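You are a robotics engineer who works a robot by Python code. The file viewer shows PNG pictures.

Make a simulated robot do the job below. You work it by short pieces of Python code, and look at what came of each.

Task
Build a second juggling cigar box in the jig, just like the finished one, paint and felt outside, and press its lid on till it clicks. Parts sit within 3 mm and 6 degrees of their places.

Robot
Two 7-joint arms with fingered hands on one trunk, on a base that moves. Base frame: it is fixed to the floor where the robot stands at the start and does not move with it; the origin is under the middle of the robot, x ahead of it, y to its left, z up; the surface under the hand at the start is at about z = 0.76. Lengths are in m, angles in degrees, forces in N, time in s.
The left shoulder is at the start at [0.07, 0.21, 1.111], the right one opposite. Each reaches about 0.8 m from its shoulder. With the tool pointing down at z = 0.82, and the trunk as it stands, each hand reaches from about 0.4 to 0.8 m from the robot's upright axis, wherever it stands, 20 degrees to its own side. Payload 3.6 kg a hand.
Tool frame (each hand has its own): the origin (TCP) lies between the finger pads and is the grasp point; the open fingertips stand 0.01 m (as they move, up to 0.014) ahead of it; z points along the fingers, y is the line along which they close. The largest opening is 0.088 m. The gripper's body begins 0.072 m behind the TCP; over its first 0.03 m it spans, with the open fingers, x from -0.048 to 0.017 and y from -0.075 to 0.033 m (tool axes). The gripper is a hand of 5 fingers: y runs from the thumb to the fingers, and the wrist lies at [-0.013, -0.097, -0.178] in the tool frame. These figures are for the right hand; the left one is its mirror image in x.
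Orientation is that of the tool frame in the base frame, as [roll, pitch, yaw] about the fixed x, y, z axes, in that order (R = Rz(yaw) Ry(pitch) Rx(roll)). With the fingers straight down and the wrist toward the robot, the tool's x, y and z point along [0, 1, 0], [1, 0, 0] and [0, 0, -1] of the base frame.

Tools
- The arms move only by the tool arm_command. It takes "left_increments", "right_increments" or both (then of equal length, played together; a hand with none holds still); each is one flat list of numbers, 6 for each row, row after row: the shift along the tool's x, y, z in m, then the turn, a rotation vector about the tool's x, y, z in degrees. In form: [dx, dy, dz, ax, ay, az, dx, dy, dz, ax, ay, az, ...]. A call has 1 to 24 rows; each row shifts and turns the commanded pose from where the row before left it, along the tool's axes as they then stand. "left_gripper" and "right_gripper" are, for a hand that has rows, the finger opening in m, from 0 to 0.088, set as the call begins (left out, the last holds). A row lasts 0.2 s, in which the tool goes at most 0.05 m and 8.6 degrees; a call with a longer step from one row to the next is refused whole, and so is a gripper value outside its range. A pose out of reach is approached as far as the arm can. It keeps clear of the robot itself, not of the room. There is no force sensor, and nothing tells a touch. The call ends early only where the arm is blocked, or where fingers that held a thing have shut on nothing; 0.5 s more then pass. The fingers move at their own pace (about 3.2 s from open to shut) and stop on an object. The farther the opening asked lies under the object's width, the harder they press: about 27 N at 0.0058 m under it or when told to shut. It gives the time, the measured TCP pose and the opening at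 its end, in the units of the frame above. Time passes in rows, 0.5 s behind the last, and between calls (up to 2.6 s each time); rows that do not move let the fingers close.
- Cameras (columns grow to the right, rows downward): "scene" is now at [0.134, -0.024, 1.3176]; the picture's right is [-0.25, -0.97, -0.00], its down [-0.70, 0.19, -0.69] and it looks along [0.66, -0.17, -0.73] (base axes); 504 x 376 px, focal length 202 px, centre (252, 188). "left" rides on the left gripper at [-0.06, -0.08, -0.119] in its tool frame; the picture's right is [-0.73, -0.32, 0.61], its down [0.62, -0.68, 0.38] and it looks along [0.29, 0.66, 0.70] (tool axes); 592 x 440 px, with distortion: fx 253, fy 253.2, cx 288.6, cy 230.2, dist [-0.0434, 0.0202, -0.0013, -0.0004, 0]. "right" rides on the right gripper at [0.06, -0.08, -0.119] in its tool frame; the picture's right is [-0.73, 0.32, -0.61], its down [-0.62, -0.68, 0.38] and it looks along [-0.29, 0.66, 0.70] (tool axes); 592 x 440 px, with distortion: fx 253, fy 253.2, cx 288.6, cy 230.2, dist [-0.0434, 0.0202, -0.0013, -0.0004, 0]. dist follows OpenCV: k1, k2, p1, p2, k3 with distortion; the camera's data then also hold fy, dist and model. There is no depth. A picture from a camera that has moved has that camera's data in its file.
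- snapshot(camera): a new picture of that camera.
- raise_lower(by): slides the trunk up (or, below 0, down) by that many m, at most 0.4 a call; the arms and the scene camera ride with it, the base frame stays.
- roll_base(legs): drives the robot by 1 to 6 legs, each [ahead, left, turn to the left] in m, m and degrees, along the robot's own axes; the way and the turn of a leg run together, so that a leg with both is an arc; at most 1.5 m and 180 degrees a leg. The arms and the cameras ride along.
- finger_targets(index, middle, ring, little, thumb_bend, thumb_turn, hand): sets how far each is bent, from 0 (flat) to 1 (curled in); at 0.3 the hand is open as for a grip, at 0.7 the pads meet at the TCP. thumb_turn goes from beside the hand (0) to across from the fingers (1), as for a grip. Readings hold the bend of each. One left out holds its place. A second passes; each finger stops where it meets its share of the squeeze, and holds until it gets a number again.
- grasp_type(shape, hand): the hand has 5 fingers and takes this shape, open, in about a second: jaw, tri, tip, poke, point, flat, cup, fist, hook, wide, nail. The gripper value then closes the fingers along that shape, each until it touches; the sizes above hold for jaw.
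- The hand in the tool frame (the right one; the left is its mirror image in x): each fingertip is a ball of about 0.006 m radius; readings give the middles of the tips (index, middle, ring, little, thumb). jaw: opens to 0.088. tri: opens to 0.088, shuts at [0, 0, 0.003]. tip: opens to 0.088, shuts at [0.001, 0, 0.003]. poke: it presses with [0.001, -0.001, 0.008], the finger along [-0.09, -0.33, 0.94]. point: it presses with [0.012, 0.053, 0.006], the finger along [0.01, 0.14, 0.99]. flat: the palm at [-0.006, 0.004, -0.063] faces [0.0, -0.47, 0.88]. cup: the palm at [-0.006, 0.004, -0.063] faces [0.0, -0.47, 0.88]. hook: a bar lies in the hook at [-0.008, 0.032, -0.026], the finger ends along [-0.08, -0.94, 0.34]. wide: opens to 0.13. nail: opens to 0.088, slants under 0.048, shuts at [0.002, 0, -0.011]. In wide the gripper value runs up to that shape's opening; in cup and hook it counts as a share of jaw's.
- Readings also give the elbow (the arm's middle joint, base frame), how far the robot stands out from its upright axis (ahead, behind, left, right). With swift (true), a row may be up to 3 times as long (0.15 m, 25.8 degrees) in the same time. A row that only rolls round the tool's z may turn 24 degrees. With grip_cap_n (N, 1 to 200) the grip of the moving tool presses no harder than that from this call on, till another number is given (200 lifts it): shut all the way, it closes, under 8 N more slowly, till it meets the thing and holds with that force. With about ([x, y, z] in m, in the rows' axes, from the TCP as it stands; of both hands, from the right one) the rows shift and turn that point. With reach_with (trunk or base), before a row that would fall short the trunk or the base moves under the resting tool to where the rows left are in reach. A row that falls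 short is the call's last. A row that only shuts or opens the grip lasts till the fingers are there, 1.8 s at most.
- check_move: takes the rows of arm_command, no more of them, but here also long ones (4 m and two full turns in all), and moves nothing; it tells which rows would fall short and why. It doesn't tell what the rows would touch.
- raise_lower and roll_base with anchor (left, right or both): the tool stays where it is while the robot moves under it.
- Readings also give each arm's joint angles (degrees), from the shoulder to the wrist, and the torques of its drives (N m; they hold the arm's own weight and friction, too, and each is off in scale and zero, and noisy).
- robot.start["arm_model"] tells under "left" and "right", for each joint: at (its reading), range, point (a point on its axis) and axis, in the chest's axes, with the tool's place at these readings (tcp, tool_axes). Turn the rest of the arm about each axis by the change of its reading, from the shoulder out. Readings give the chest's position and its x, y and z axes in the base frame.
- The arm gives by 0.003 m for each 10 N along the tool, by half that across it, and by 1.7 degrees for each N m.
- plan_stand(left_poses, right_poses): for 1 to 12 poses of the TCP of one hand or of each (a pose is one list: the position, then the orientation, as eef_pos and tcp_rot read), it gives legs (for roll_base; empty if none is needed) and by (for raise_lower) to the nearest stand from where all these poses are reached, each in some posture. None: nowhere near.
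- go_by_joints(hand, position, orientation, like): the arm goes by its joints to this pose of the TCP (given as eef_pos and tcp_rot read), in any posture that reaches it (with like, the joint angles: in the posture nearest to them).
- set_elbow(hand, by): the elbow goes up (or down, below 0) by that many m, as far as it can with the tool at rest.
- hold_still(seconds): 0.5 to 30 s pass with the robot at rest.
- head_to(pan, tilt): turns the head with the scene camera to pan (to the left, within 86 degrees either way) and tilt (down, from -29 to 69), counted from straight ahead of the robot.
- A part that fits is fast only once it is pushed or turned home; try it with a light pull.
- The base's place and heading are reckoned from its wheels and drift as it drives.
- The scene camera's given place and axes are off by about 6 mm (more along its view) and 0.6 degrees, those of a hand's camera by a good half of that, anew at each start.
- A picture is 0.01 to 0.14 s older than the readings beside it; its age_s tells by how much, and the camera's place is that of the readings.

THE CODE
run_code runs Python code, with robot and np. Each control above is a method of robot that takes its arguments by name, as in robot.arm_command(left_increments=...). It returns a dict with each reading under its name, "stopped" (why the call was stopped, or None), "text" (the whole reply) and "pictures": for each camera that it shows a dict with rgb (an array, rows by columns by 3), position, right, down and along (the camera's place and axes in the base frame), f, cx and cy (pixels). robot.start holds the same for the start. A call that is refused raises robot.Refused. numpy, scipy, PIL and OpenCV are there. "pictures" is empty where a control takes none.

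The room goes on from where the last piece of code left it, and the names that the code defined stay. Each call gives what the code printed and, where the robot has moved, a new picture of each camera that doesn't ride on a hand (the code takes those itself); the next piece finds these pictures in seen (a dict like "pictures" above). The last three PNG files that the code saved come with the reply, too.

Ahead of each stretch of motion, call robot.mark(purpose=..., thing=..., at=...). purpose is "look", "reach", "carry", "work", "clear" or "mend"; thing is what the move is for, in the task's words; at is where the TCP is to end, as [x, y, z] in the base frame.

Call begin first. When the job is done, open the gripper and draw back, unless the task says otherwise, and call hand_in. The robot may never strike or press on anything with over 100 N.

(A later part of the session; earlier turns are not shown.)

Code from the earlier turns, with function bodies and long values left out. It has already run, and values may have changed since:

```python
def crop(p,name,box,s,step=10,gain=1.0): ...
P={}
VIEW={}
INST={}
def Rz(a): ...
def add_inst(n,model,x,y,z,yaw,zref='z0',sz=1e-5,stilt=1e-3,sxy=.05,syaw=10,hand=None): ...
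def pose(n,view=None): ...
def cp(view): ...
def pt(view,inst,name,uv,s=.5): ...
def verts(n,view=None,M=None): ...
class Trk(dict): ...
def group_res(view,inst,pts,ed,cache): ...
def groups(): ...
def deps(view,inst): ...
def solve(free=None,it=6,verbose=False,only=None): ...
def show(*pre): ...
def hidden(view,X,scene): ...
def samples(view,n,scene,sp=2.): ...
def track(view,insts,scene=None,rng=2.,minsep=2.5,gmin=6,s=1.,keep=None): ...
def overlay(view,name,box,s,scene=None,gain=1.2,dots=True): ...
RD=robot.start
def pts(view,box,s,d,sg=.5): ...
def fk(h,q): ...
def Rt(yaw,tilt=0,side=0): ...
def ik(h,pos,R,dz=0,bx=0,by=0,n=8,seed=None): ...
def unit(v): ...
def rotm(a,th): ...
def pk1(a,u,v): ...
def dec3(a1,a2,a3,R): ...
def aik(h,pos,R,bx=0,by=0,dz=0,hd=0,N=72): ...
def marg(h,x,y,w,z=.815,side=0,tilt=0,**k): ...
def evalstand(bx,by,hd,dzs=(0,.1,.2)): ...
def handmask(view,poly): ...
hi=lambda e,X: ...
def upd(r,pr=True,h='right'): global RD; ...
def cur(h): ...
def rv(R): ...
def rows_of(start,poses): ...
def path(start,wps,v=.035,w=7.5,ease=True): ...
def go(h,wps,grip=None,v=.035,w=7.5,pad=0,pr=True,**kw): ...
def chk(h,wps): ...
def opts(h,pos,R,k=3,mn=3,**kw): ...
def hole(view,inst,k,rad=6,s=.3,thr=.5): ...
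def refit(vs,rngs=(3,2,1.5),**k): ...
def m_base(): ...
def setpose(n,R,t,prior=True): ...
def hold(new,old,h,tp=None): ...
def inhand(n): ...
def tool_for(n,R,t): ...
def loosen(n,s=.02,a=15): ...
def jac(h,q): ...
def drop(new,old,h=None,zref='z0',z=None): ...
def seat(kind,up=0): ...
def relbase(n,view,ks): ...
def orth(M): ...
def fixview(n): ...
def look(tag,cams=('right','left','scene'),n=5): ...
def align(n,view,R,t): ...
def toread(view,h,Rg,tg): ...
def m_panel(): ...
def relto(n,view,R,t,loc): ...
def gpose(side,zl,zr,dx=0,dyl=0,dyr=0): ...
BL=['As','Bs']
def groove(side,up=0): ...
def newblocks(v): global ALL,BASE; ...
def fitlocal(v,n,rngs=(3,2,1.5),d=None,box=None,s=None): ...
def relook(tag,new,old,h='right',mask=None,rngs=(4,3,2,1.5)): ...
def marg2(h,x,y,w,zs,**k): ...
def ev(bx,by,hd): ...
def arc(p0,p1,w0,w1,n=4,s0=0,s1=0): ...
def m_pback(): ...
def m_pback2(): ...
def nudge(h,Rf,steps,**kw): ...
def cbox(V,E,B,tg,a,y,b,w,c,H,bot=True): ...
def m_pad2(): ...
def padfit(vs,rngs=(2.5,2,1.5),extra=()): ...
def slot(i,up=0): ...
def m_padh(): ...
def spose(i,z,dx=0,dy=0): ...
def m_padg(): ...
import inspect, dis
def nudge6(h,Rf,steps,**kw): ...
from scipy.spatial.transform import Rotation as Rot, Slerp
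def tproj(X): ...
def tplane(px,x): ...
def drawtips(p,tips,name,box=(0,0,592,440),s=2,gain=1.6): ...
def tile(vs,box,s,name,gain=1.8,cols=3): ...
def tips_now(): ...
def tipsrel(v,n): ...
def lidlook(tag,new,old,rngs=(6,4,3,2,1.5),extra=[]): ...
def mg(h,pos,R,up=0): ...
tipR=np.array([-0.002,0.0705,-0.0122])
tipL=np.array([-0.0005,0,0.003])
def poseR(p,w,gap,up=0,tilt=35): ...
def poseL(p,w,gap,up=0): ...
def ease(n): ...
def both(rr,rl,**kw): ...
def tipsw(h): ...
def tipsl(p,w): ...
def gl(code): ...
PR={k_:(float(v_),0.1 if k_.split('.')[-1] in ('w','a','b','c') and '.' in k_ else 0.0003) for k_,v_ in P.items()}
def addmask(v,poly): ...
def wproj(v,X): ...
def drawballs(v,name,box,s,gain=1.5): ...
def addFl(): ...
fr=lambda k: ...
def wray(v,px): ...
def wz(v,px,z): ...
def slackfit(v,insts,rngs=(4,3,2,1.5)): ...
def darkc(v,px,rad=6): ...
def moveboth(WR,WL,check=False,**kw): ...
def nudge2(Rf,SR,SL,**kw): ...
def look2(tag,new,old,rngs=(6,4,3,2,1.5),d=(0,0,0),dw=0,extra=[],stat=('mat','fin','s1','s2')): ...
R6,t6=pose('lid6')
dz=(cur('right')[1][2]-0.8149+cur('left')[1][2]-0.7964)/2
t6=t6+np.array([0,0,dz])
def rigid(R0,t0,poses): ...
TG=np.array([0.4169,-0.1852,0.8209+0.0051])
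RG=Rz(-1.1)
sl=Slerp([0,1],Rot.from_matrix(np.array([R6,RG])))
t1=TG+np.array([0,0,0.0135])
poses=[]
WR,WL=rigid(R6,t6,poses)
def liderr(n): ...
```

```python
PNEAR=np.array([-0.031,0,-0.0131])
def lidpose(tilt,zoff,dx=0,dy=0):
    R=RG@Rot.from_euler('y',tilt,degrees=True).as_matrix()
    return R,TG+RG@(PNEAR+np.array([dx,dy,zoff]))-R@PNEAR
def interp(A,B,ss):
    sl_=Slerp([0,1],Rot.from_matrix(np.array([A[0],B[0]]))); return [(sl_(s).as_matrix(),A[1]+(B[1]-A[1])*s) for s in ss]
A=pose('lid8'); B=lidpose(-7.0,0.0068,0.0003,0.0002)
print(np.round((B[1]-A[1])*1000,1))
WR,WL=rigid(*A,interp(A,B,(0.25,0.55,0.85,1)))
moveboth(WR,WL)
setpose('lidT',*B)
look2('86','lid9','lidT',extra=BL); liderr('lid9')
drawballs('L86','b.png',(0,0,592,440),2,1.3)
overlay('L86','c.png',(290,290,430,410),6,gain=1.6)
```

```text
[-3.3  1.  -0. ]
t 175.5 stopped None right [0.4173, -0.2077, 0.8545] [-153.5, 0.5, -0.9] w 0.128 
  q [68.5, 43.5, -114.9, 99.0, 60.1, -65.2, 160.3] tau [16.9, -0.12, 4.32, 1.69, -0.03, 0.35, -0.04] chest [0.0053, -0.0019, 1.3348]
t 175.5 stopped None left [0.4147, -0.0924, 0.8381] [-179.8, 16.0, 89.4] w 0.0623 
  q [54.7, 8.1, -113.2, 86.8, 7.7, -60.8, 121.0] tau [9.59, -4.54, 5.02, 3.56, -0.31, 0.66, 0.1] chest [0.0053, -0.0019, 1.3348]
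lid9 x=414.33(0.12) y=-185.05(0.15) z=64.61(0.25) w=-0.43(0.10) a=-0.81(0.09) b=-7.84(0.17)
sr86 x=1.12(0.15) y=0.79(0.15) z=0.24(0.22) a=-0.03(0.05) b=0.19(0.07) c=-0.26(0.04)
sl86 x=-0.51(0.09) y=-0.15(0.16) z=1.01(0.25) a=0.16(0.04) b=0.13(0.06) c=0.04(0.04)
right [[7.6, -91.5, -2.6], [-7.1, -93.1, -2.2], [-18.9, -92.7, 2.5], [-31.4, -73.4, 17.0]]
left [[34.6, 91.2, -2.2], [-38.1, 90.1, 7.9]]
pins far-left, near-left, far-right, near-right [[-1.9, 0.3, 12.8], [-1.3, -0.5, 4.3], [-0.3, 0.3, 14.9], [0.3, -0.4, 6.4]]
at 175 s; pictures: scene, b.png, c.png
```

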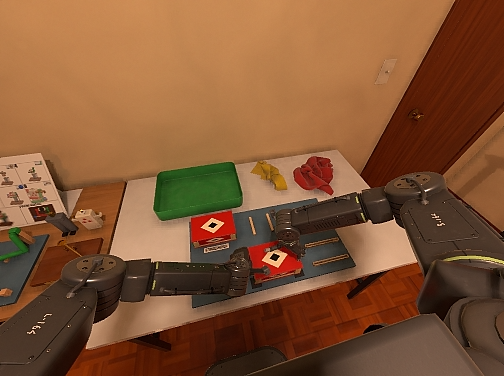

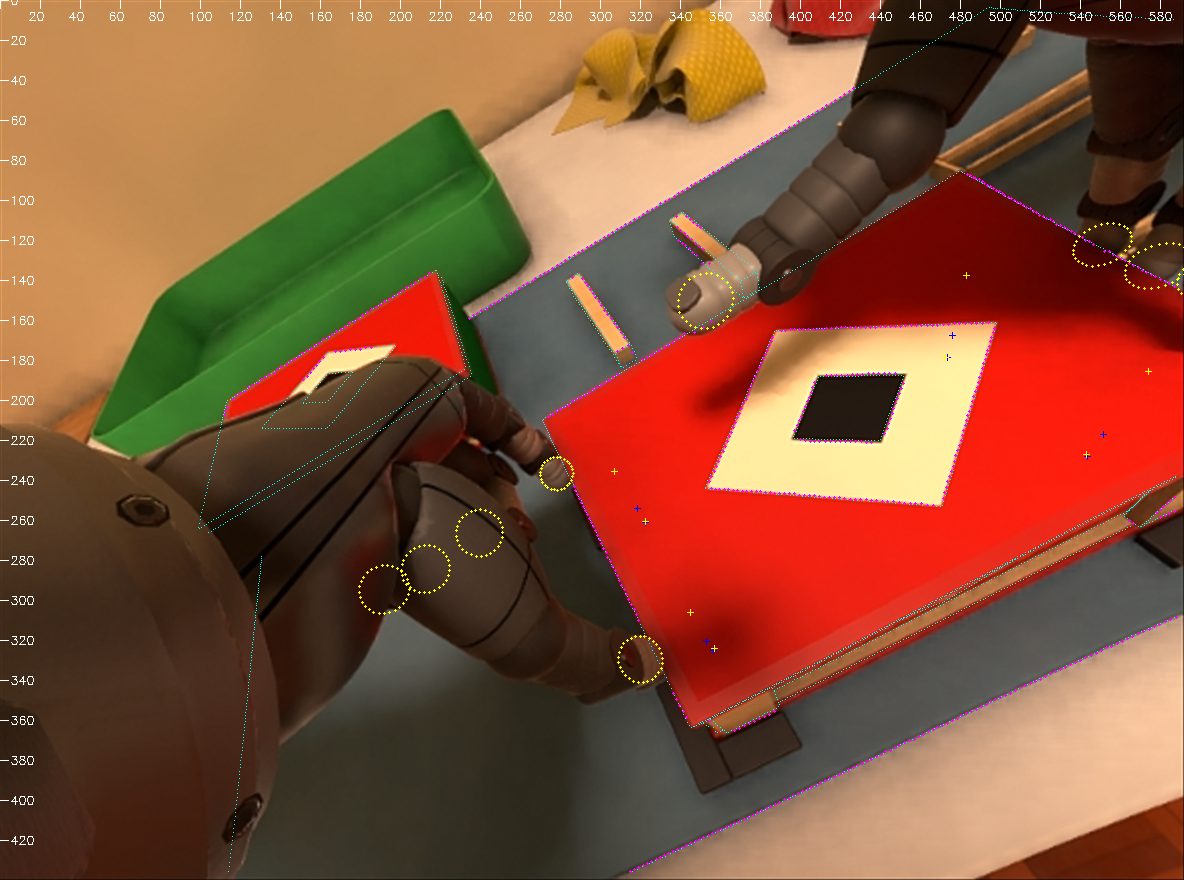

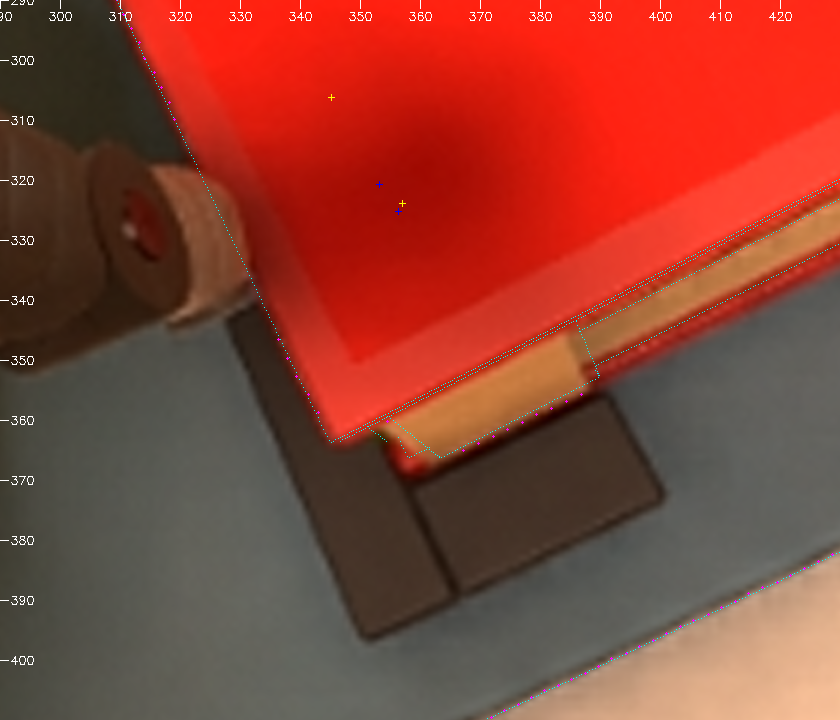

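```python
A=pose('lid9'); B=lidpose(0,0.0036,-0.0002,0.0002)
B=(Rz(0.15)@B[0],B[1])
print(np.round((B[1]-A[1])*1000,1))
WR,WL=rigid(*A,interp(A,B,(0.15,0.35,0.55,0.75,0.9,1)))
c=moveboth(WR,WL,True); print(c[:40])
if c.startswith('every'):
    moveboth(WR,WL)
    setpose('lidT',*B)
    look2('87','lid10','lidT',extra=BL); liderr('lid10')
    drawballs('L87','b.png',(0,0,592,440),2,1.3)
    drawballs('R87','a.png',(0,0,592,440),2,1.3)
    overlay('S87','c.png',(230,225,320,300),12,gain=1.3)
```

```text
[ 2.4  0.  -5.9]
every row is in reach
left fingertips at
t 177.2 stopped None right [0.4204, -0.2079, 0.8484] [-152.6, 8.4, -1.3] w 0.128 
  q [67.9, 40.6, -112.8, 90.7, 71.8, -66.8, 149.5] tau [17.25, 0.29, 4.4, 1.22, 0.24, 0.33, -0.05] chest [0.0053, -0.0018, 1.3348]
t 177.2 stopped None left [0.4165, -0.0926, 0.8337] [-171.5, 15.0, 91.5] w 0.0627 
  q [56.5, 7.5, -111.6, 83.5, 20.2, -56.0, 114.1] tau [11.24, -4.72, 5.45, 2.88, -0.22, 0.72, 0.06] chest [0.0053, -0.0018, 1.3348]
lid10 x=415.07(0.10) y=-184.64(0.12) z=57.76(0.24) w=-0.96(0.08) a=-0.23(0.08) b=-1.16(0.15)
sr87 x=0.82(0.10) y=0.81(0.11) z=-0.67(0.21) a=-0.05(0.05) b=0.25(0.07) c=-0.12(0.03)
sl87 x=-0.23(0.09) y=-0.22(0.13) z=0.79(0.22) a=0.20(0.03) b=-0.05(0.06) c=-0.04(0.03)
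right [[7.8, -91.5, -2.3], [-6.9, -93.2, -1.6], [-18.6, -92.8, 3.4], [-30.8, -73.6, 18.4]]
left [[34.8, 91.4, -2.0], [-38.4, 90.4, 11.2]]
pins far-left, near-left, far-right, near-right [[-1.8, 0.5, 2.9], [-1.7, 0.4, 1.7], [-1.4, 0.5, 3.5], [-1.4, 0.4, 2.3]]
at 177 s; pictures: scene, b.png, a.png, c.png
```

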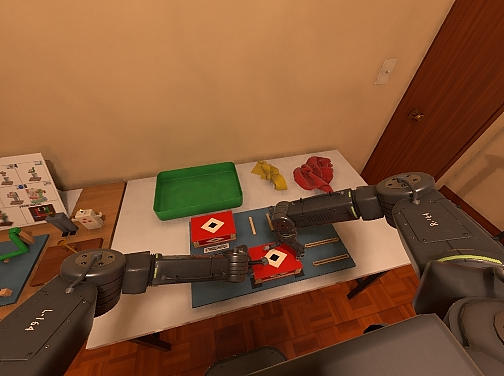

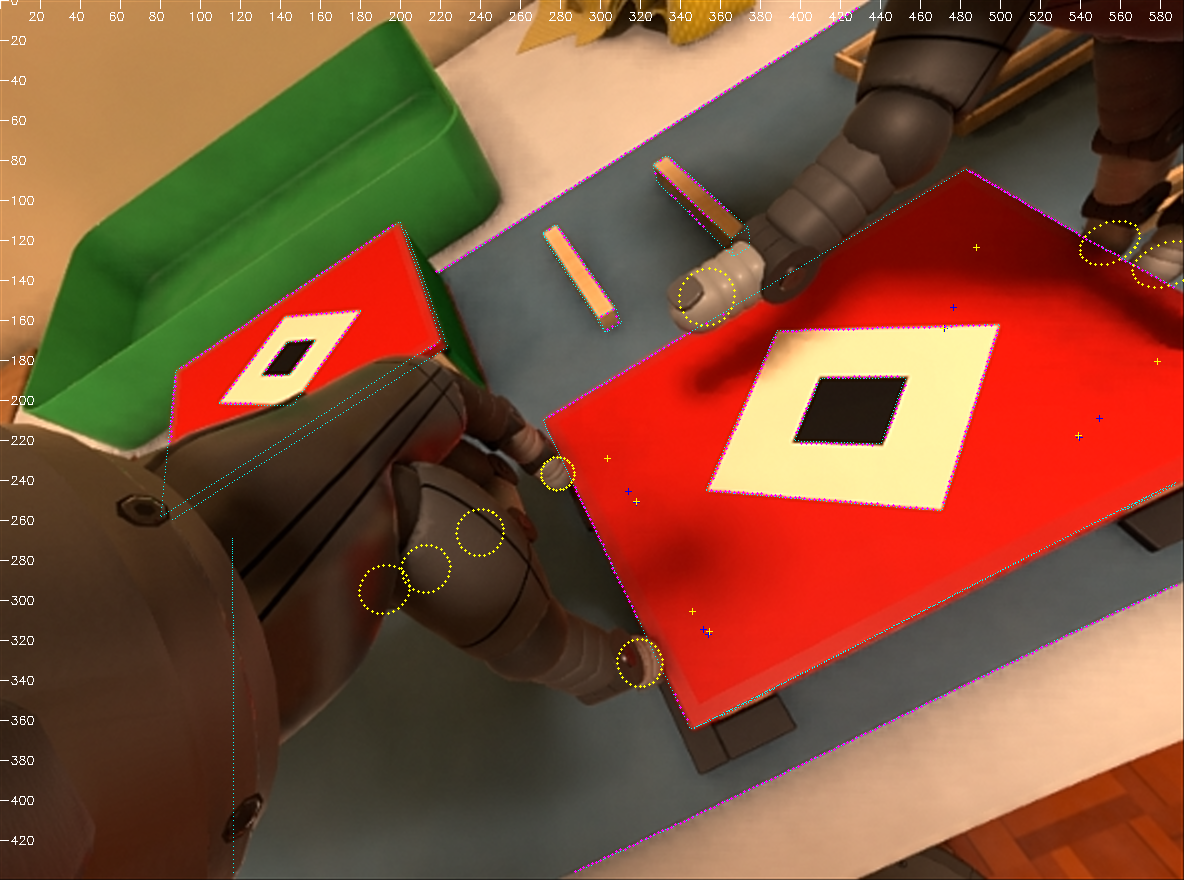

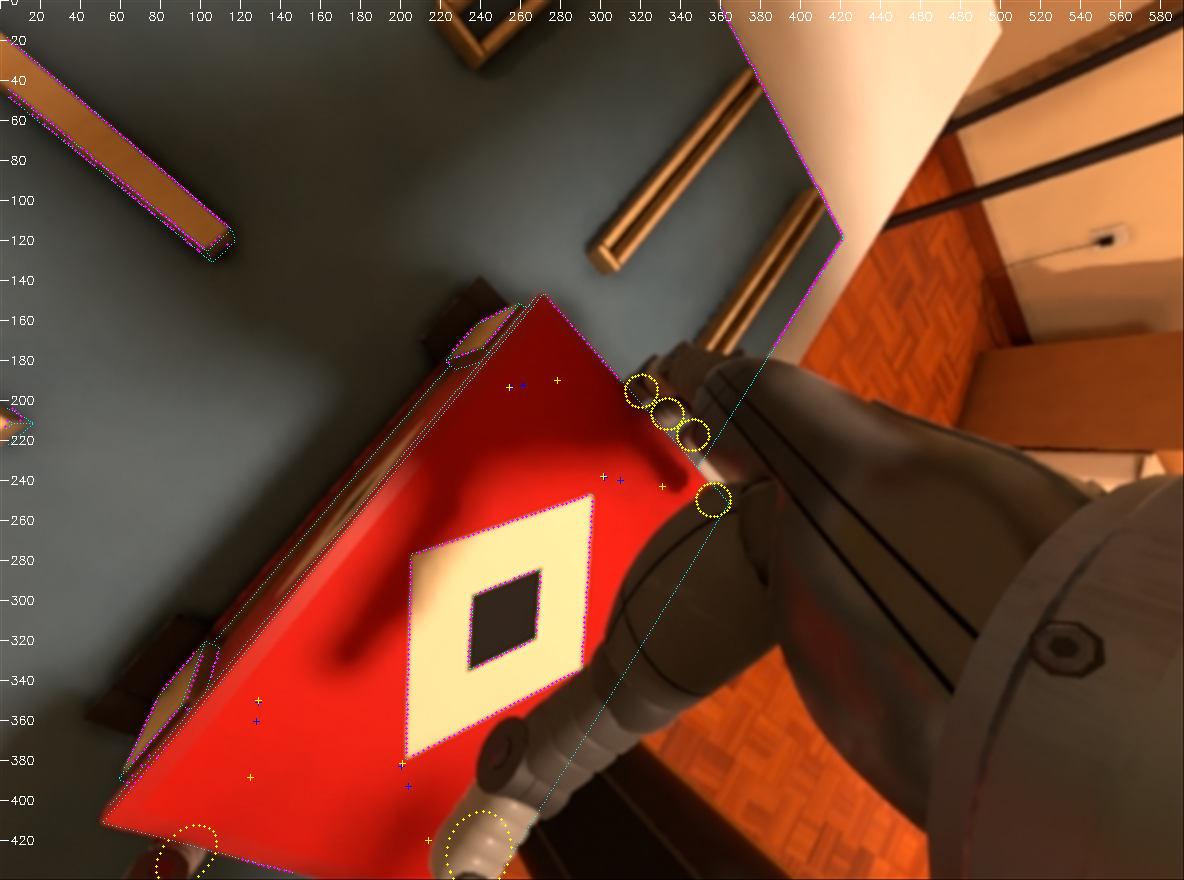

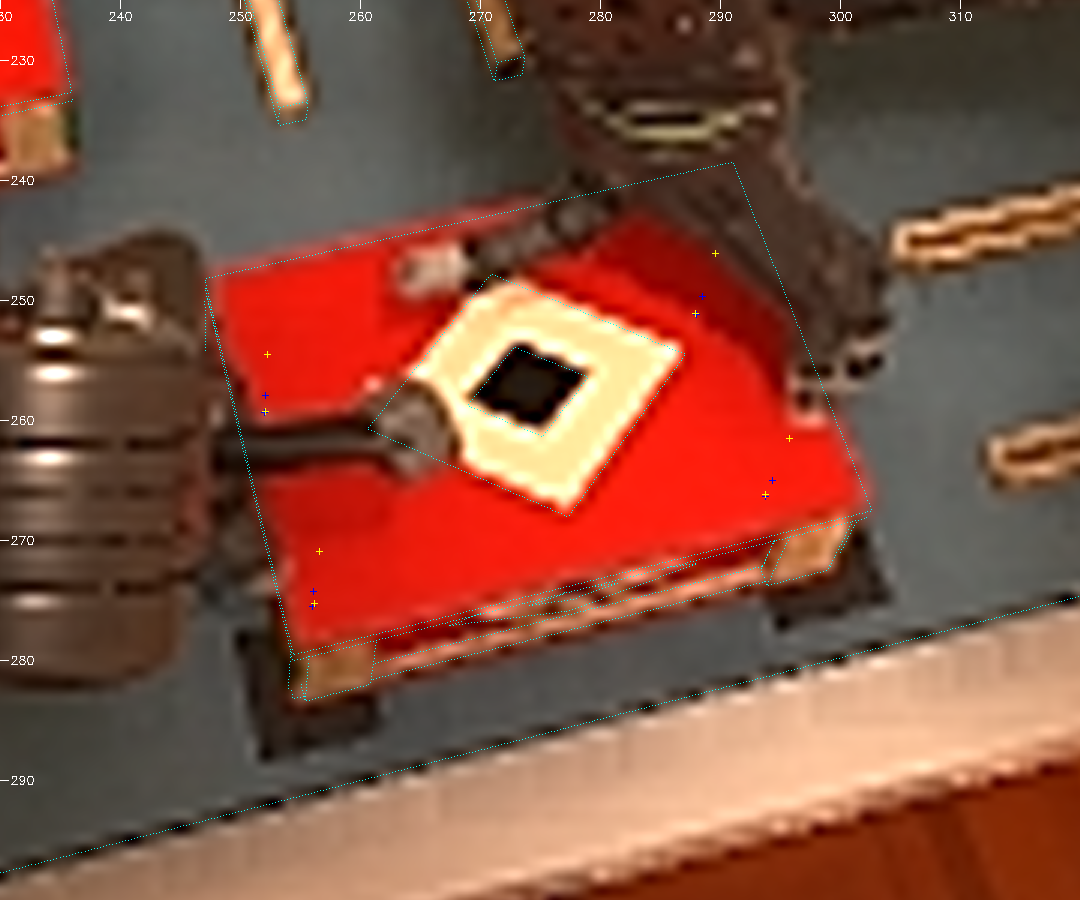

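```python
nudge2(RG,[(0.5,0,-1.0),(0.4,0,-1.2)],[(0.6,0,-1.0),(0.5,0,-1.2)])
look2('88','lid11','lid10',d=(0.001,0,-0.0015),extra=BL); liderr('lid11')
overlay('R88','a.png',(30,130,300,430),4,gain=1.8)
```

```text
t 178.0 stopped None right [0.4217, -0.2078, 0.8464] [-152.5, 8.5, -1.2] w 0.1276 
  q [67.6, 40.3, -112.7, 89.8, 72.0, -66.6, 149.0] tau [17.77, -0.35, 4.51, 1.21, 0.11, 0.44, -0.07] chest [0.0051, -0.0018, 1.3348]
t 178.0 stopped None left [0.4178, -0.0922, 0.8311] [-171.5, 15.0, 91.5] w 0.0608 
  q [56.2, 7.3, -111.6, 82.7, 20.1, -55.6, 114.0] tau [10.76, -4.99, 5.25, 2.94, -0.33, 0.84, 0.1] chest [0.0051, -0.0018, 1.3348]
lid11 x=416.45(0.11) y=-184.81(0.12) z=55.92(0.26) w=-1.02(0.10) a=0.07(0.08) b=0.43(0.17)
sr88 x=1.27(0.11) y=0.31(0.11) z=-0.47(0.23) a=-0.07(0.05) b=0.22(0.08) c=-0.17(0.03)
sl88 x=-1.13(0.09) y=-1.22(0.13) z=1.24(0.22) a=0.16(0.03) b=0.01(0.06) c=0.01(0.03)
right [[8.1, -91.7, -2.1], [-6.6, -93.4, -1.8], [-19.4, -92.6, 2.5], [-31.1, -73.7, 17.4]]
left [[34.0, 91.4, -2.1], [-39.8, 90.2, 7.5]]
pins far-left, near-left, far-right, near-right [[-0.7, 0.4, 0.6], [-0.7, 0.4, 1.1], [-0.5, 0.4, 0.4], [-0.5, 0.4, 0.9]]
at 178 s; pictures: scene, a.png
```

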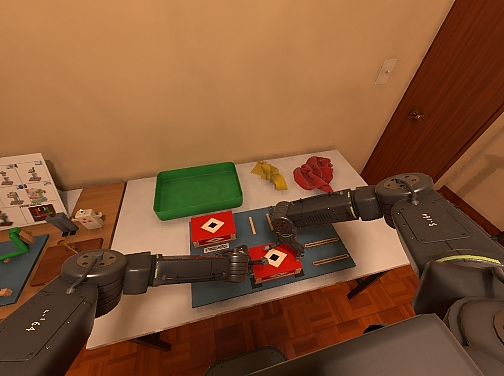

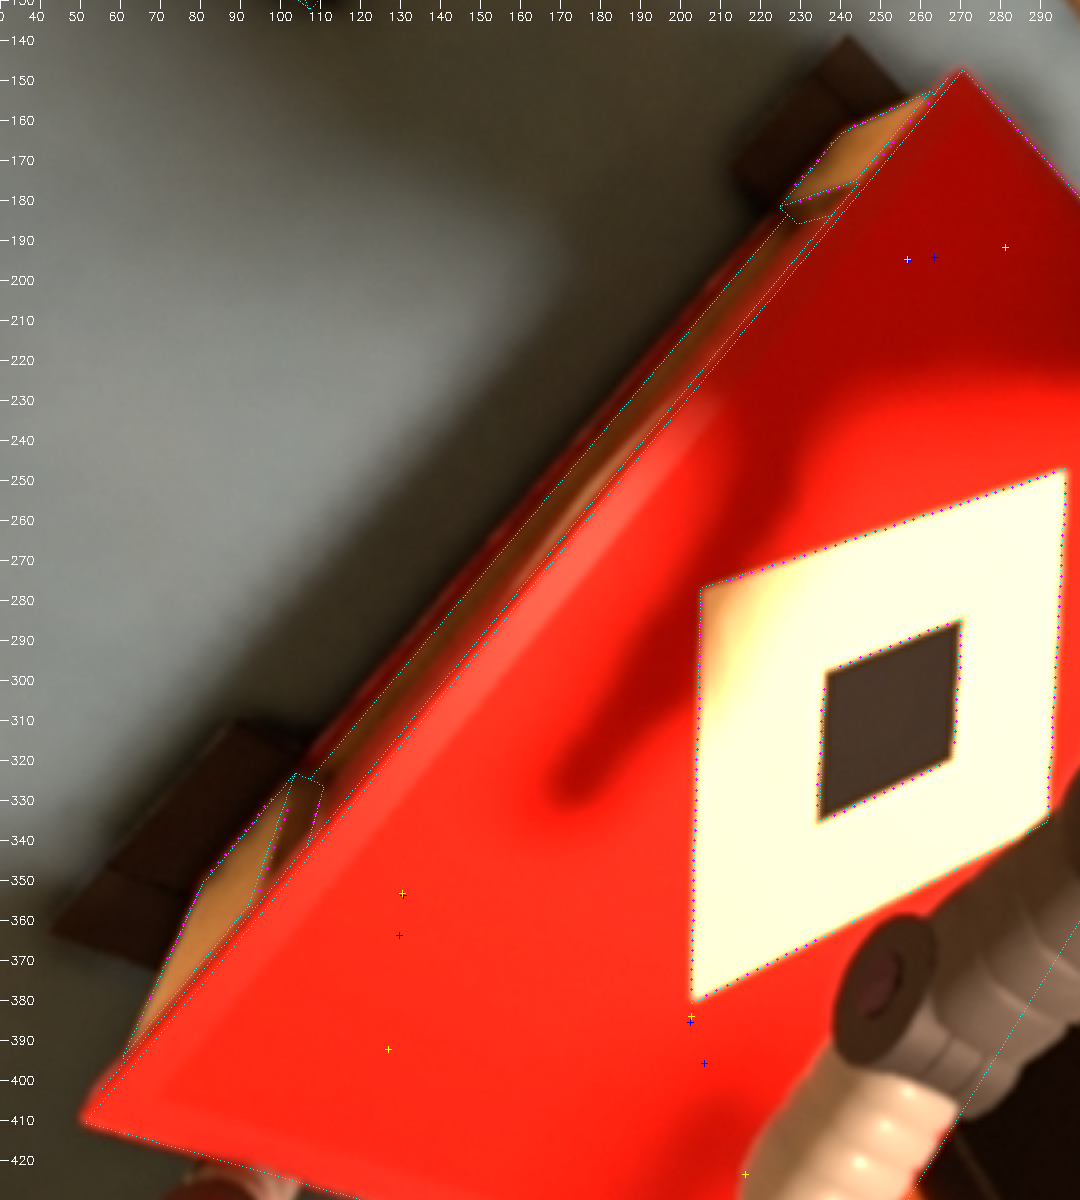

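```python
pB=np.array([0.4165,-0.1850,0.8266]); wB=-1.05
robot.mark(purpose='reach',thing='lid',at=[float(x) for x in poseR(pB,wB,-0.022,0.009,29)[1]])
def arcto(h,tip,Rt_,cs,ss):
    R_,t_=cur(h); sl_=Slerp([0,1],Rot.from_matrix(np.array([R_,Rt_]))); out=[]
    for c_,s in zip(cs,ss):
        R=sl_(s).as_matrix(); out.append((R,pB+Rz(wB)@np.array(c_)/1000-R@tip))
    return out
for h,tip in (('right',tipR),('left',tipL)):
    R_,t_=cur(h); print(h,np.round(Rz(wB).T@(t_+R_@tip-pB)*1000,1))
tipsl(pB,wB)
ss=(0,0.1,0.4,0.7,0.9,1,1)
WR=arcto('right',tipR,Rt(wB-90,29,2),[(-0.5,-95.5,-1.3),(-0.5,-98.5,1),(1,-98,8),(3,-92,13),(5,-82,14),(6,-74,12),(6,-72,8.5)],ss)
WL=arcto('left',tipL,Rt(wB,0,-12),[(0,94,2.3),(0,97,4),(0,97,9),(0,92,13),(0,82,14),(0,74,12),(0,72,8.5)],ss)
c=moveboth(WR,WL,True); print(c[:40]); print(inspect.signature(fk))
```

```text
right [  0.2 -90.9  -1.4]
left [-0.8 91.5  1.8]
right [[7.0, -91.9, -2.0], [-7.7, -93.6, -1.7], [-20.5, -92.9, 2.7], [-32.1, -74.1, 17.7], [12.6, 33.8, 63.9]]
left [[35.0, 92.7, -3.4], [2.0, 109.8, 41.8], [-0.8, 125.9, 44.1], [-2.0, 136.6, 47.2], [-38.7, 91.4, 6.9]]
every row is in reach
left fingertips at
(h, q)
at 178 s; pictures: scene
```

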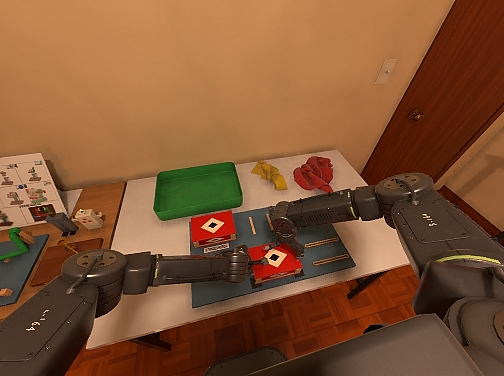

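```python
moveboth(WR,WL); tipsl(pB,wB)
look2('89','lid12','lid11',extra=BL); liderr('lid12')
tau0={h:np.array(RD[h+'_joint torques']) for h in ('left','right')}; tp0={h:cur(h)[1] for h in ('left','right')}; ft0={h:np.array(RD[h+'_fingertips']) for h in ('left','right')}
print(fk('right',np.array(RD['right_joint angles'])))
drawballs('L89','b.png',(0,0,592,440),2,1.3)
```

```text
t 180.7 stopped None right [0.4267, -0.1878, 0.8592] [-151.4, -2.0, -2.1] w 0.1268 
  q [68.5, 42.1, -114.0, 99.2, 58.8, -63.9, 163.6] tau [15.06, 0.77, 3.3, 0.98, -0.07, 0.2, -0.01] chest [0.0028, -0.0015, 1.3333]
t 180.7 stopped None left [0.4188, -0.1134, 0.8378] [-179.8, 12.5, 88.6] w 0.0631 
  q [55.2, 2.7, -113.3, 81.7, 12.0, -62.6, 117.3] tau [10.13, -1.73, 4.31, 2.14, -0.16, -0.23, 0.05] chest [0.0028, -0.0015, 1.3333]
right [[14.6, -71.2, 10.3], [0.4, -71.7, 9.9], [-13.3, -72.0, 9.7], [-27.3, -53.3, 22.7], [9.9, 53.0, 78.3]]
left [[38.9, 71.0, 8.6], [-1.7, 86.8, 49.2], [-4.6, 102.9, 51.8], [-6.0, 113.5, 55.3], [-37.1, 70.6, 10.0]]
lid12 x=416.75(0.11) y=-184.51(0.16) z=55.82(0.27) w=-1.08(0.09) a=0.43(0.12) b=0.33(0.16)
sr89 x=0.56(0.15) y=0.25(0.15) z=0.43(0.23) a=0.03(0.05) b=0.13(0.07) c=-0.31(0.04)
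sl89 x=0.06(0.10) y=0.59(0.17) z=0.66(0.26) a=0.12(0.06) b=0.07(0.07) c=0.20(0.04)
right [[14.6, -71.6, 10.6], [0.4, -72.0, 10.3], [-13.4, -72.3, 10.0], [-27.2, -53.4, 22.8]]
left [[37.0, 71.1, 9.2], [-39.0, 70.3, 10.1]]
pins far-left, near-left, far-right, near-right [[-0.3, 0.8, 1.0], [-0.3, 0.8, 1.4], [-0.2, 0.8, -0.1], [-0.2, 0.8, 0.3]]
(array([[ 0.9985, -0.0163,  0.0528],
       [-0.0394, -0.8792,  0.4749],
       [ 0.0387, -0.4762, -0.8785]]), array([ 0.4232, -0.1858, -0.4728]), [array([ 0.0677, -0.1402,  0.0006]), array([ 0.0677, -0.2081,  0.0008]), array([ 0.1313, -0.2698, -0.024 ]), array([ 0.2919, -0.3942, -0.0994]), array([ 0.3423, -0.3382, -0.1615]), array([ 0.4029, -0.1846, -0.2709]), array([ 0.4046, -0.1928, -0.3253])])
at 181 s; pictures: scene, b.png
```

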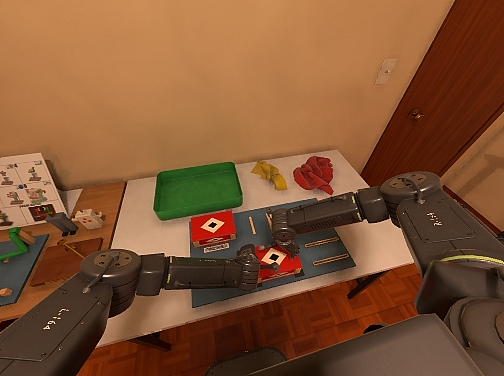

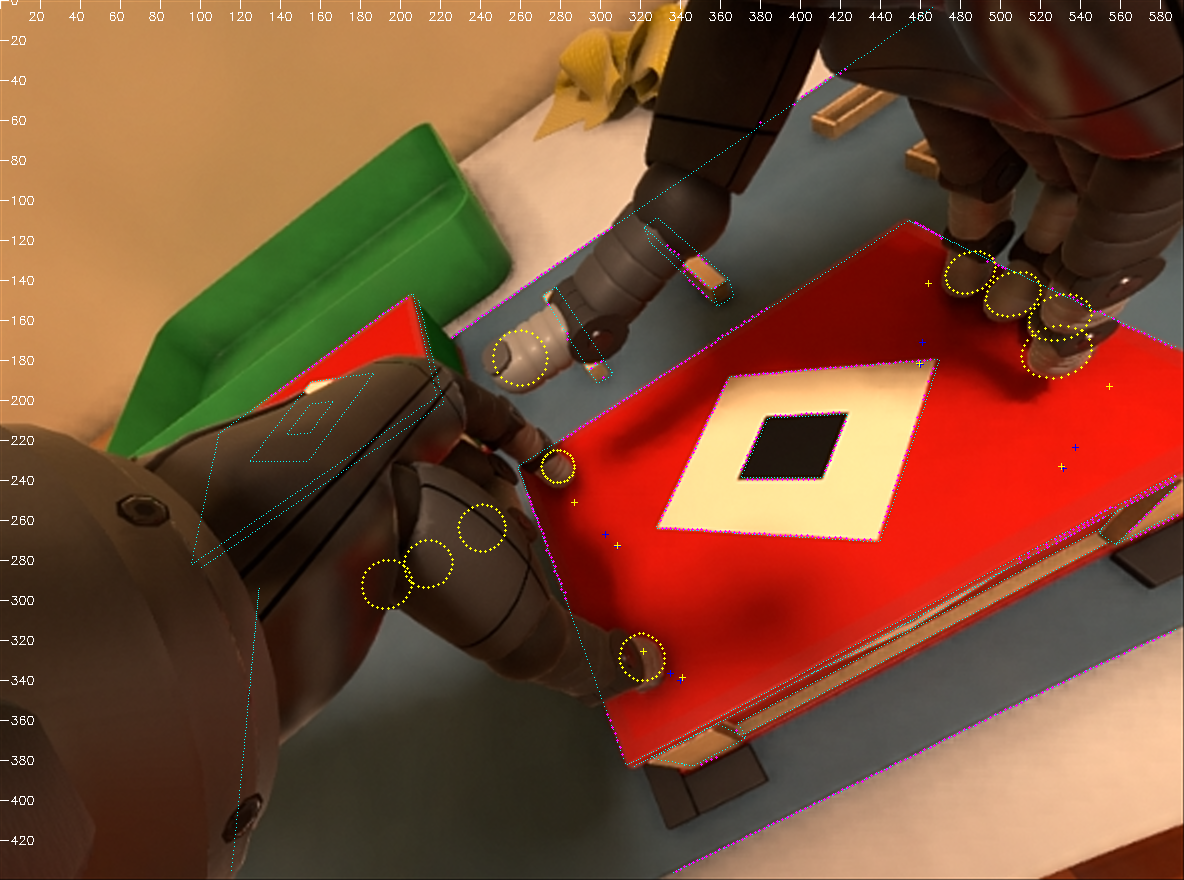

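```python
robot.mark(purpose='work',thing='lid',at=[0.4267,-0.1878,0.845])
def force(h):
    q=np.array(RD[h+'_joint angles'],float); J=np.array([(fk(h,q+0.01*e)[1]-fk(h,q)[1])/np.radians(0.01) for e in np.eye(7)])
    dt=np.array(RD[h+'_joint torques'])-tau0[h]; F=np.linalg.lstsq(J,dt,rcond=None)[0]
    print(h,'F',np.round(F,1),'res',np.round(dt-J@F,1),'moved',np.round((cur(h)[1]-tp0[h])*1000,1)); return F
nudge2(RG,[(0,0,-3),(0,0,-2),(0,0,-2),(0,0,-2)],[(0,0,-2),(0,0,-2),(0,0,-2),(0,0,-2)])
force('right'); force('left'); tipsl(pB,wB)
look2('90','lid13','lid12',extra=BL); liderr('lid13')
drawballs('L90','b.png',(0,0,592,440),2,1.3)
```

```text
t 181.9 stopped None right [0.4253, -0.1887, 0.8547] [-152.5, -2.0, -2.2] w 0.1268 
  q [67.9, 41.3, -114.1, 98.0, 58.4, -64.4, 163.6] tau [8.9, 1.15, 1.49, 0.33, 0.34, 0.41, 0.04] chest [-0.0003, 0.0004, 1.3349]
t 181.9 stopped None left [0.4179, -0.1134, 0.837] [-179.9, 12.6, 88.5] w 0.0628 
  q [54.9, 2.7, -113.1, 81.0, 11.9, -61.8, 117.0] tau [5.3, 1.46, -0.18, 0.37, 1.05, -0.38, -0.25] chest [-0.0003, 0.0004, 1.3349]
right F [ -0.5   0.9 -13.6] res [-1.1  0.8  1.5  0.   0.1  0.1  0.1] moved [-1.4 -0.9 -4.5]
left F [ -0.8   1.7 -13.2] res [ 0.2 -0.  -0.3  0.1 -0.2  0.2 -0.1] moved [-0.9  0.  -0.8]
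right [[13.0, -72.5, 7.1], [-0.2, -72.3, 7.6], [-14.9, -73.3, 6.5], [-28.8, -54.3, 19.2], [8.6, 53.0, 72.7]]
left [[38.2, 70.3, 7.2], [-2.6, 86.9, 48.4], [-5.5, 103.0, 51.0], [-6.9, 113.6, 54.4], [-38.0, 70.6, 9.1]]
lid13 x=416.39(0.11) y=-184.68(0.15) z=54.51(0.27) w=-1.18(0.09) a=0.21(0.11) b=0.20(0.15)
sr90 x=1.19(0.15) y=0.23(0.15) z=-0.12(0.23) a=0.03(0.05) b=0.14(0.07) c=-0.22(0.04)
sl90 x=-1.08(0.09) y=0.89(0.16) z=0.59(0.27) a=0.12(0.06) b=0.14(0.07) c=0.16(0.04)
right [[14.0, -72.6, 8.7], [0.8, -72.4, 9.2], [-13.9, -73.3, 8.1], [-27.8, -54.3, 20.7]]
left [[36.7, 71.4, 8.3], [-39.5, 71.3, 10.2]]
pins far-left, near-left, far-right, near-right [[-0.5, 0.5, -0.5], [-0.5, 0.6, -0.3], [-0.7, 0.5, -1.0], [-0.7, 0.6, -0.8]]
at 182 s; pictures: scene, b.png
```

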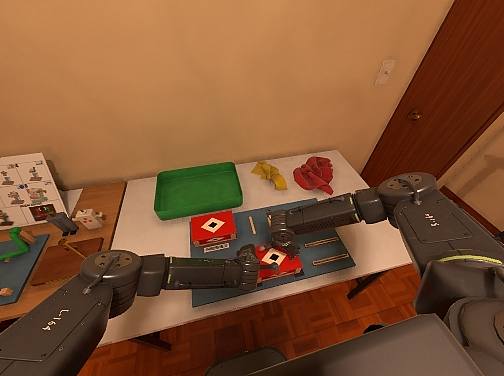

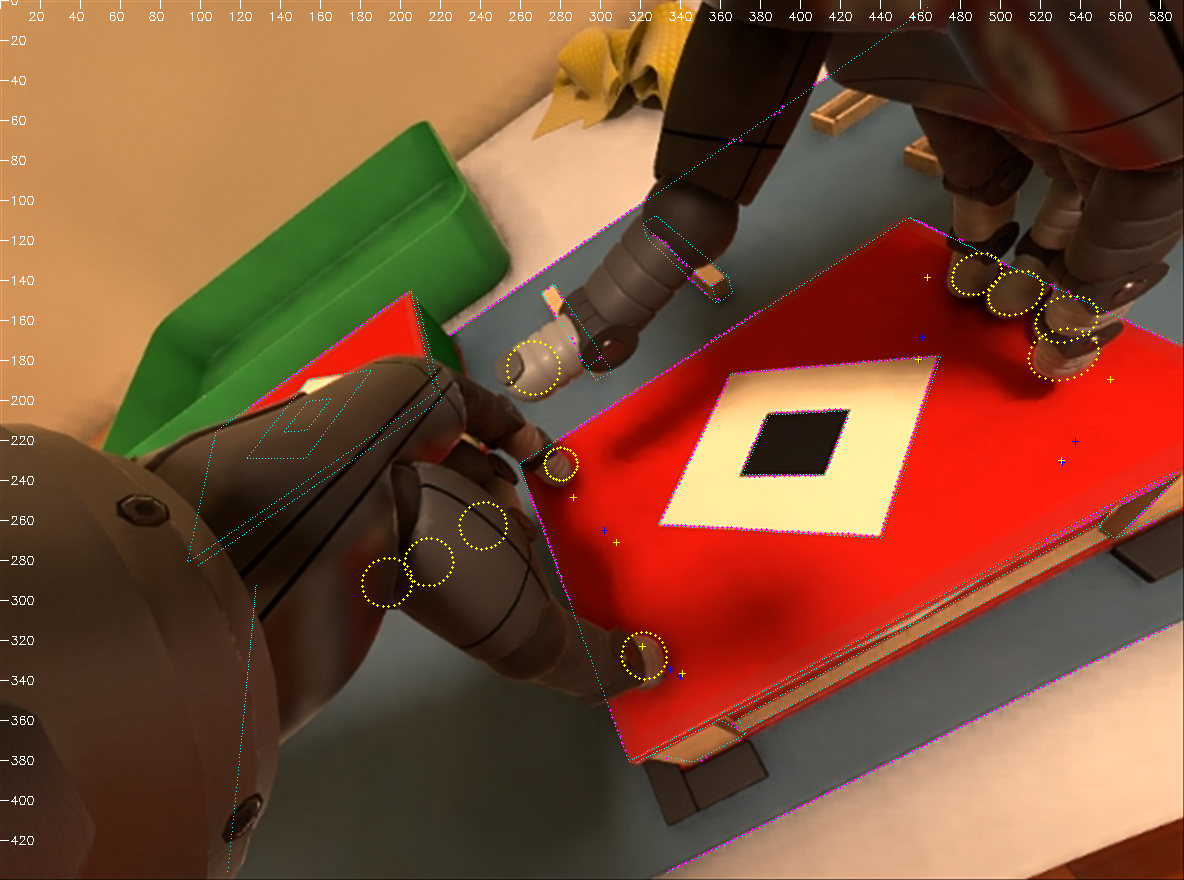

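```python
nudge2(RG,[(0,0,-2)]*3,[(0,0,-2.3)]*3)
force('right'); force('left'); tipsl(pB,wB)
look2('91','lid14','lid13',extra=BL); liderr('lid14')
drawballs('L91','b.png',(0,0,592,440),2,1.3)
```

```text
t 183.1 stopped None right [0.4249, -0.1881, 0.8531] [-153.5, -2.1, -2.0] w 0.1272 
  q [67.6, 40.3, -114.2, 97.1, 58.1, -65.1, 163.9] tau [6.44, 1.15, 0.44, 0.42, 0.88, 0.71, 0.05] chest [-0.0018, 0.0021, 1.3339]
t 183.1 stopped None left [0.4171, -0.1115, 0.8345] [-179.9, 12.6, 88.2] w 0.0595 
  q [54.8, 2.6, -113.0, 80.3, 12.0, -61.3, 116.4] tau [0.37, 3.92, -4.32, -1.41, 2.17, -0.59, -0.33] chest [-0.0018, 0.0021, 1.3339]
right F [ -1.7   1.4 -18.4] res [-1.2  1.   1.9 -0.   0.3  0.3  0.2] moved [-1.8 -0.3 -6.1]
left F [ -0.8   1.6 -27.4] res [ 0.2 -0.1 -0.5  0.  -0.3 -0.   0. ] moved [-1.7  1.9 -3.3]
right [[13.6, -72.4, 7.1], [0.3, -73.0, 8.1], [-14.8, -73.1, 7.6], [-29.0, -53.9, 18.4], [8.0, 54.3, 70.1]]
left [[37.3, 72.0, 4.7], [-3.4, 88.8, 45.9], [-6.2, 104.9, 48.5], [-7.5, 115.5, 51.9], [-38.9, 72.7, 6.6]]
lid14 x=416.31(0.11) y=-184.73(0.15) z=54.47(0.26) w=-1.19(0.09) a=0.23(0.11) b=0.21(0.15)
sr91 x=0.74(0.15) y=0.79(0.15) z=-0.31(0.23) a=0.07(0.05) b=0.13(0.06) c=-0.27(0.04)
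sl91 x=-0.26(0.09) y=0.70(0.16) z=1.15(0.27) a=0.13(0.06) b=0.05(0.06) c=0.13(0.04)
right [[14.4, -71.8, 8.2], [1.0, -72.4, 9.2], [-14.1, -72.5, 8.7], [-28.3, -53.3, 19.4]]
left [[36.7, 71.6, 7.7], [-39.5, 71.9, 9.4]]
pins far-left, near-left, far-right, near-right [[-0.5, 0.5, -0.5], [-0.5, 0.6, -0.3], [-0.8, 0.5, -1.1], [-0.8, 0.6, -0.9]]
at 183 s; pictures: scene, b.png
```

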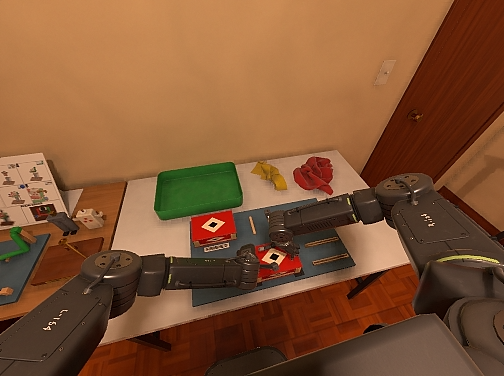

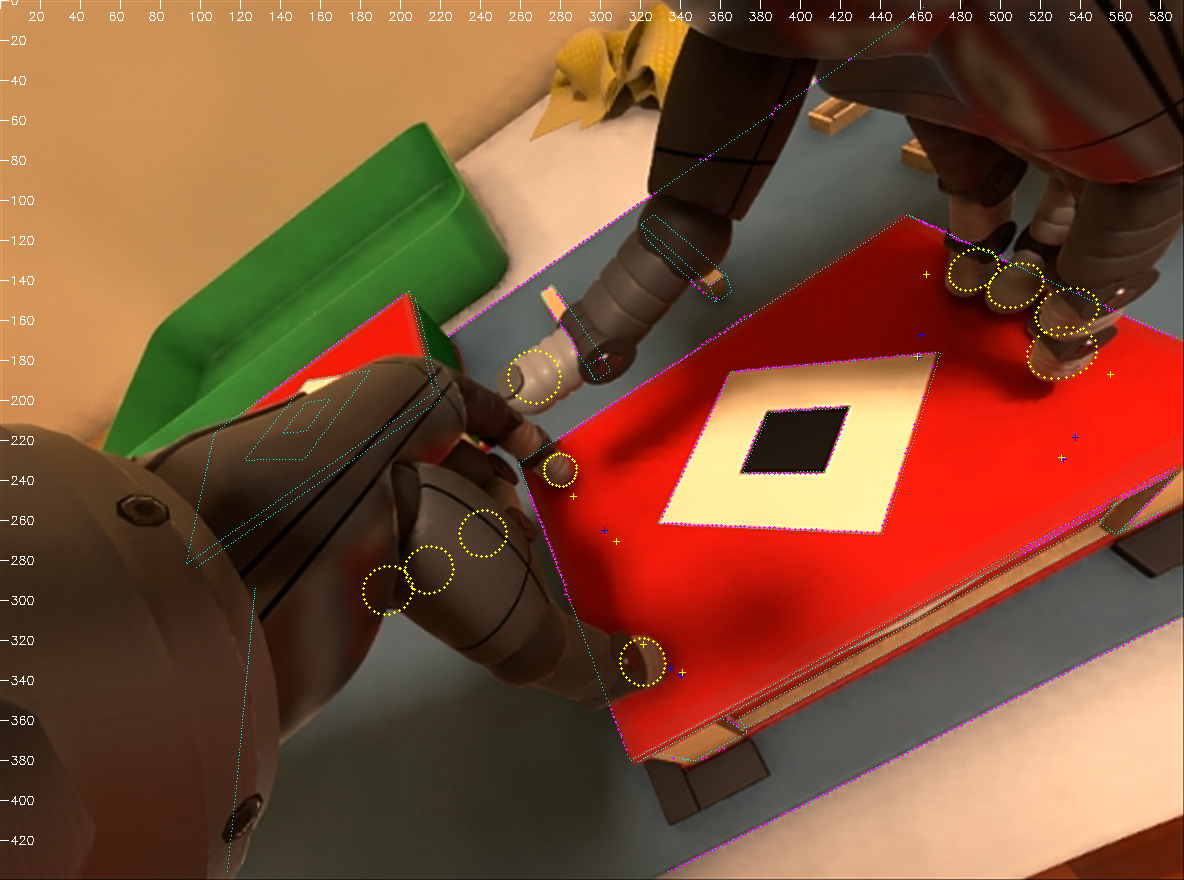

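```python
show('fin'); keep={k_:P[k_] for k_ in P if k_.startswith('fin.')}
for vs in (['R74','R75','R78'],['L82','L83','L84'],['R74','R78','L83','L84','L87','L88','R83','R84']):
    loosen('fin',0.004,2); PR['fin.a']=(0,0.001); PR['fin.b']=(0,0.001)
    for it in range(2):
        for v in vs: track(v,['fin'],rng=2.5,s=1) if 'insts' in inspect.signature(track).parameters else None
        solve(free=lambda k:k.startswith('fin.'),only=lambda a,b:a in vs)
    show('fin'); P.update(keep)
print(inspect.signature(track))
```

```text
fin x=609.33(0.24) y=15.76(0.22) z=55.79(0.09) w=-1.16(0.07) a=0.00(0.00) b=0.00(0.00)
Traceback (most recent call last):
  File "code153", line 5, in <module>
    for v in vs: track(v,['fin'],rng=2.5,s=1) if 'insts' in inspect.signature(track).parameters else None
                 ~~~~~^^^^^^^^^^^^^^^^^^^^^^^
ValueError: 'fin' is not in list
at 183 s; pictures: none, as the robot has not moved
```

```python
P.update(keep); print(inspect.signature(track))
for vs in (['R74','R75','R78'],['L82','L83','L84'],['R74','R78','L83','L84','L87','L88','R83','R84']):
    loosen('fin',0.004,2); PR['fin.a']=(0,0.001); PR['fin.b']=(0,0.001)
    solve(free=lambda k:k.startswith('fin.'),only=lambda a,b:a in vs)
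    show('fin'); P.update(keep)
crop(VIEW['L82'],'a.png',(215,0,445,170),5,gain=1.4)
```

```text
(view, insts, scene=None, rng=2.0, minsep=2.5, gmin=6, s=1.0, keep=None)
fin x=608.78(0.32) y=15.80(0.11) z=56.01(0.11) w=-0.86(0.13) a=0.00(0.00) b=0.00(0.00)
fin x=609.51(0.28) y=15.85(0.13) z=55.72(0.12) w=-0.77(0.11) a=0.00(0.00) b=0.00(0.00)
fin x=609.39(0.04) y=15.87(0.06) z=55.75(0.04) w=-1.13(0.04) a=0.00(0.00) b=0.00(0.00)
at 183 s; pictures: a.png
```

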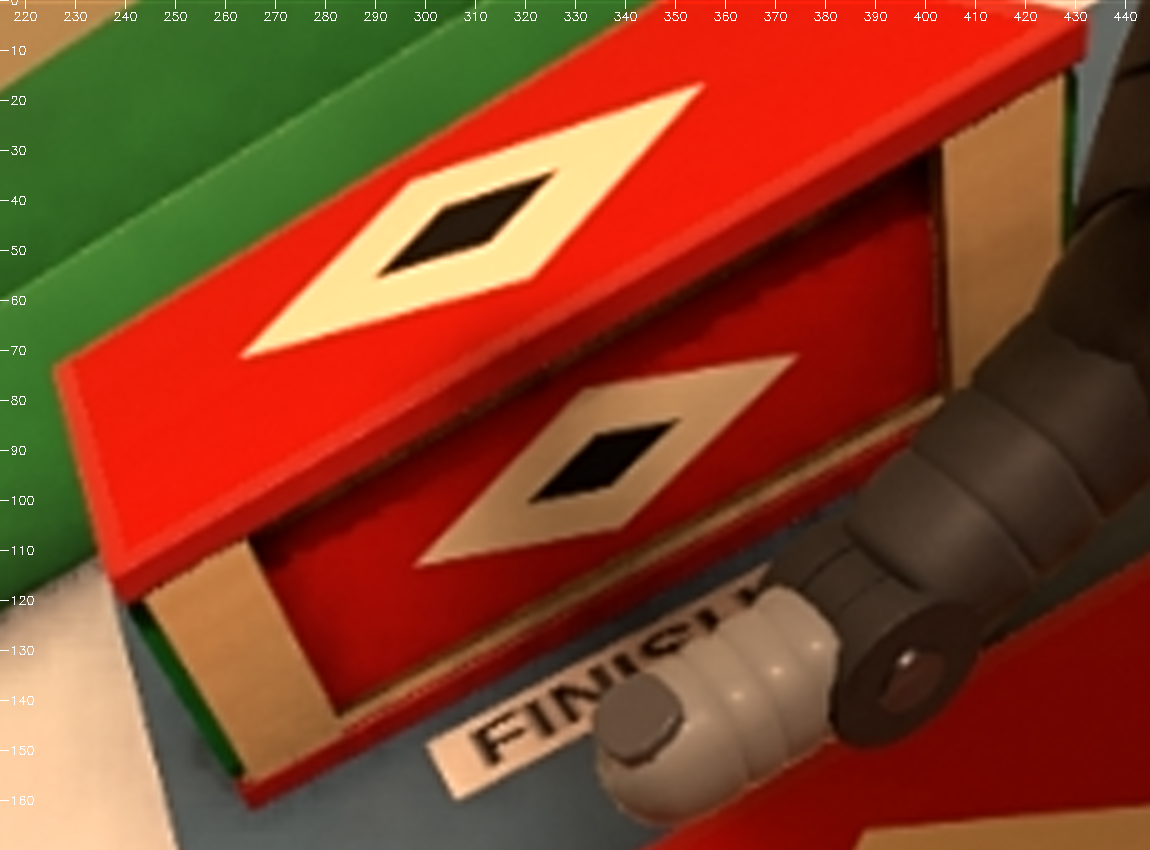

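```python
nudge2(RG,[(0,0,-2.5)]*3,[(0,0,-1.0)]*3)
force('right'); force('left'); tipsl(pB,wB); print(RD['right_bend'],RD['left_bend'])
look2('92','lid15','lid14',extra=BL); liderr('lid15')
drawballs('L92','b.png',(0,0,592,440),2,1.3)
```

```text
t 184.4 stopped None right [0.4251, -0.185, 0.8489] [-155.2, -2.4, -2.0] w 0.1286 
  q [67.2, 38.9, -114.3, 95.9, 57.6, -66.3, 164.5] tau [-1.04, 2.75, -1.89, -0.81, 1.04, 0.95, 0.06] chest [-0.0057, 0.0046, 1.333]
t 184.4 stopped None left [0.4165, -0.1115, 0.8349] [179.9, 12.7, 88.0] w 0.0596 
  q [54.6, 2.4, -113.0, 79.8, 11.8, -60.8, 116.2] tau [-1.54, 5.03, -5.13, -2.52, 2.55, -0.67, -0.23] chest [-0.0057, 0.0046, 1.333]
right F [ -2.    0.5 -35.2] res [-2.5  2.   3.8  0.1  0.1  0.5  0.3] moved [ -1.6   2.8 -10.3]
left F [  0.7   0.3 -34.1] res [-0.1 -0.  -0.   0.  -0.2 -0.1  0.2] moved [-2.3  1.9 -2.9]
right [[14.3, -72.3, 4.4], [0.1, -72.7, 7.1], [-15.1, -71.7, 5.6], [-28.9, -51.0, 15.6], [8.0, 58.7, 64.2]]
left [[37.9, 71.1, 5.5], [-4.1, 88.9, 46.3], [-6.8, 105.0, 48.8], [-8.1, 115.6, 52.2], [-37.7, 71.4, 5.9]]
[0.11, 0.13, 0.1, 0.26, 0.0, 1.0] [0.4, 0.93, 0.95, 0.96, 0.43, 1.0]
lid15 x=416.35(0.10) y=-184.89(0.15) z=54.35(0.26) w=-1.12(0.08) a=0.28(0.11) b=0.09(0.14)
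sr92 x=0.44(0.14) y=0.12(0.14) z=0.18(0.24) a=0.01(0.05) b=0.20(0.06) c=-0.29(0.04)
sl92 x=-0.34(0.09) y=0.33(0.16) z=1.38(0.26) a=0.06(0.07) b=0.05(0.07) c=0.11(0.04)
right [[14.4, -72.5, 6.7], [0.3, -72.8, 9.4], [-15.0, -71.8, 8.0], [-28.7, -51.0, 17.9]]
left [[36.8, 71.2, 7.9], [-38.8, 71.4, 8.3]]
pins far-left, near-left, far-right, near-right [[-0.5, 0.4, -0.5], [-0.5, 0.4, -0.4], [-0.6, 0.4, -1.2], [-0.6, 0.4, -1.1]]
at 184 s; pictures: scene, b.png
```

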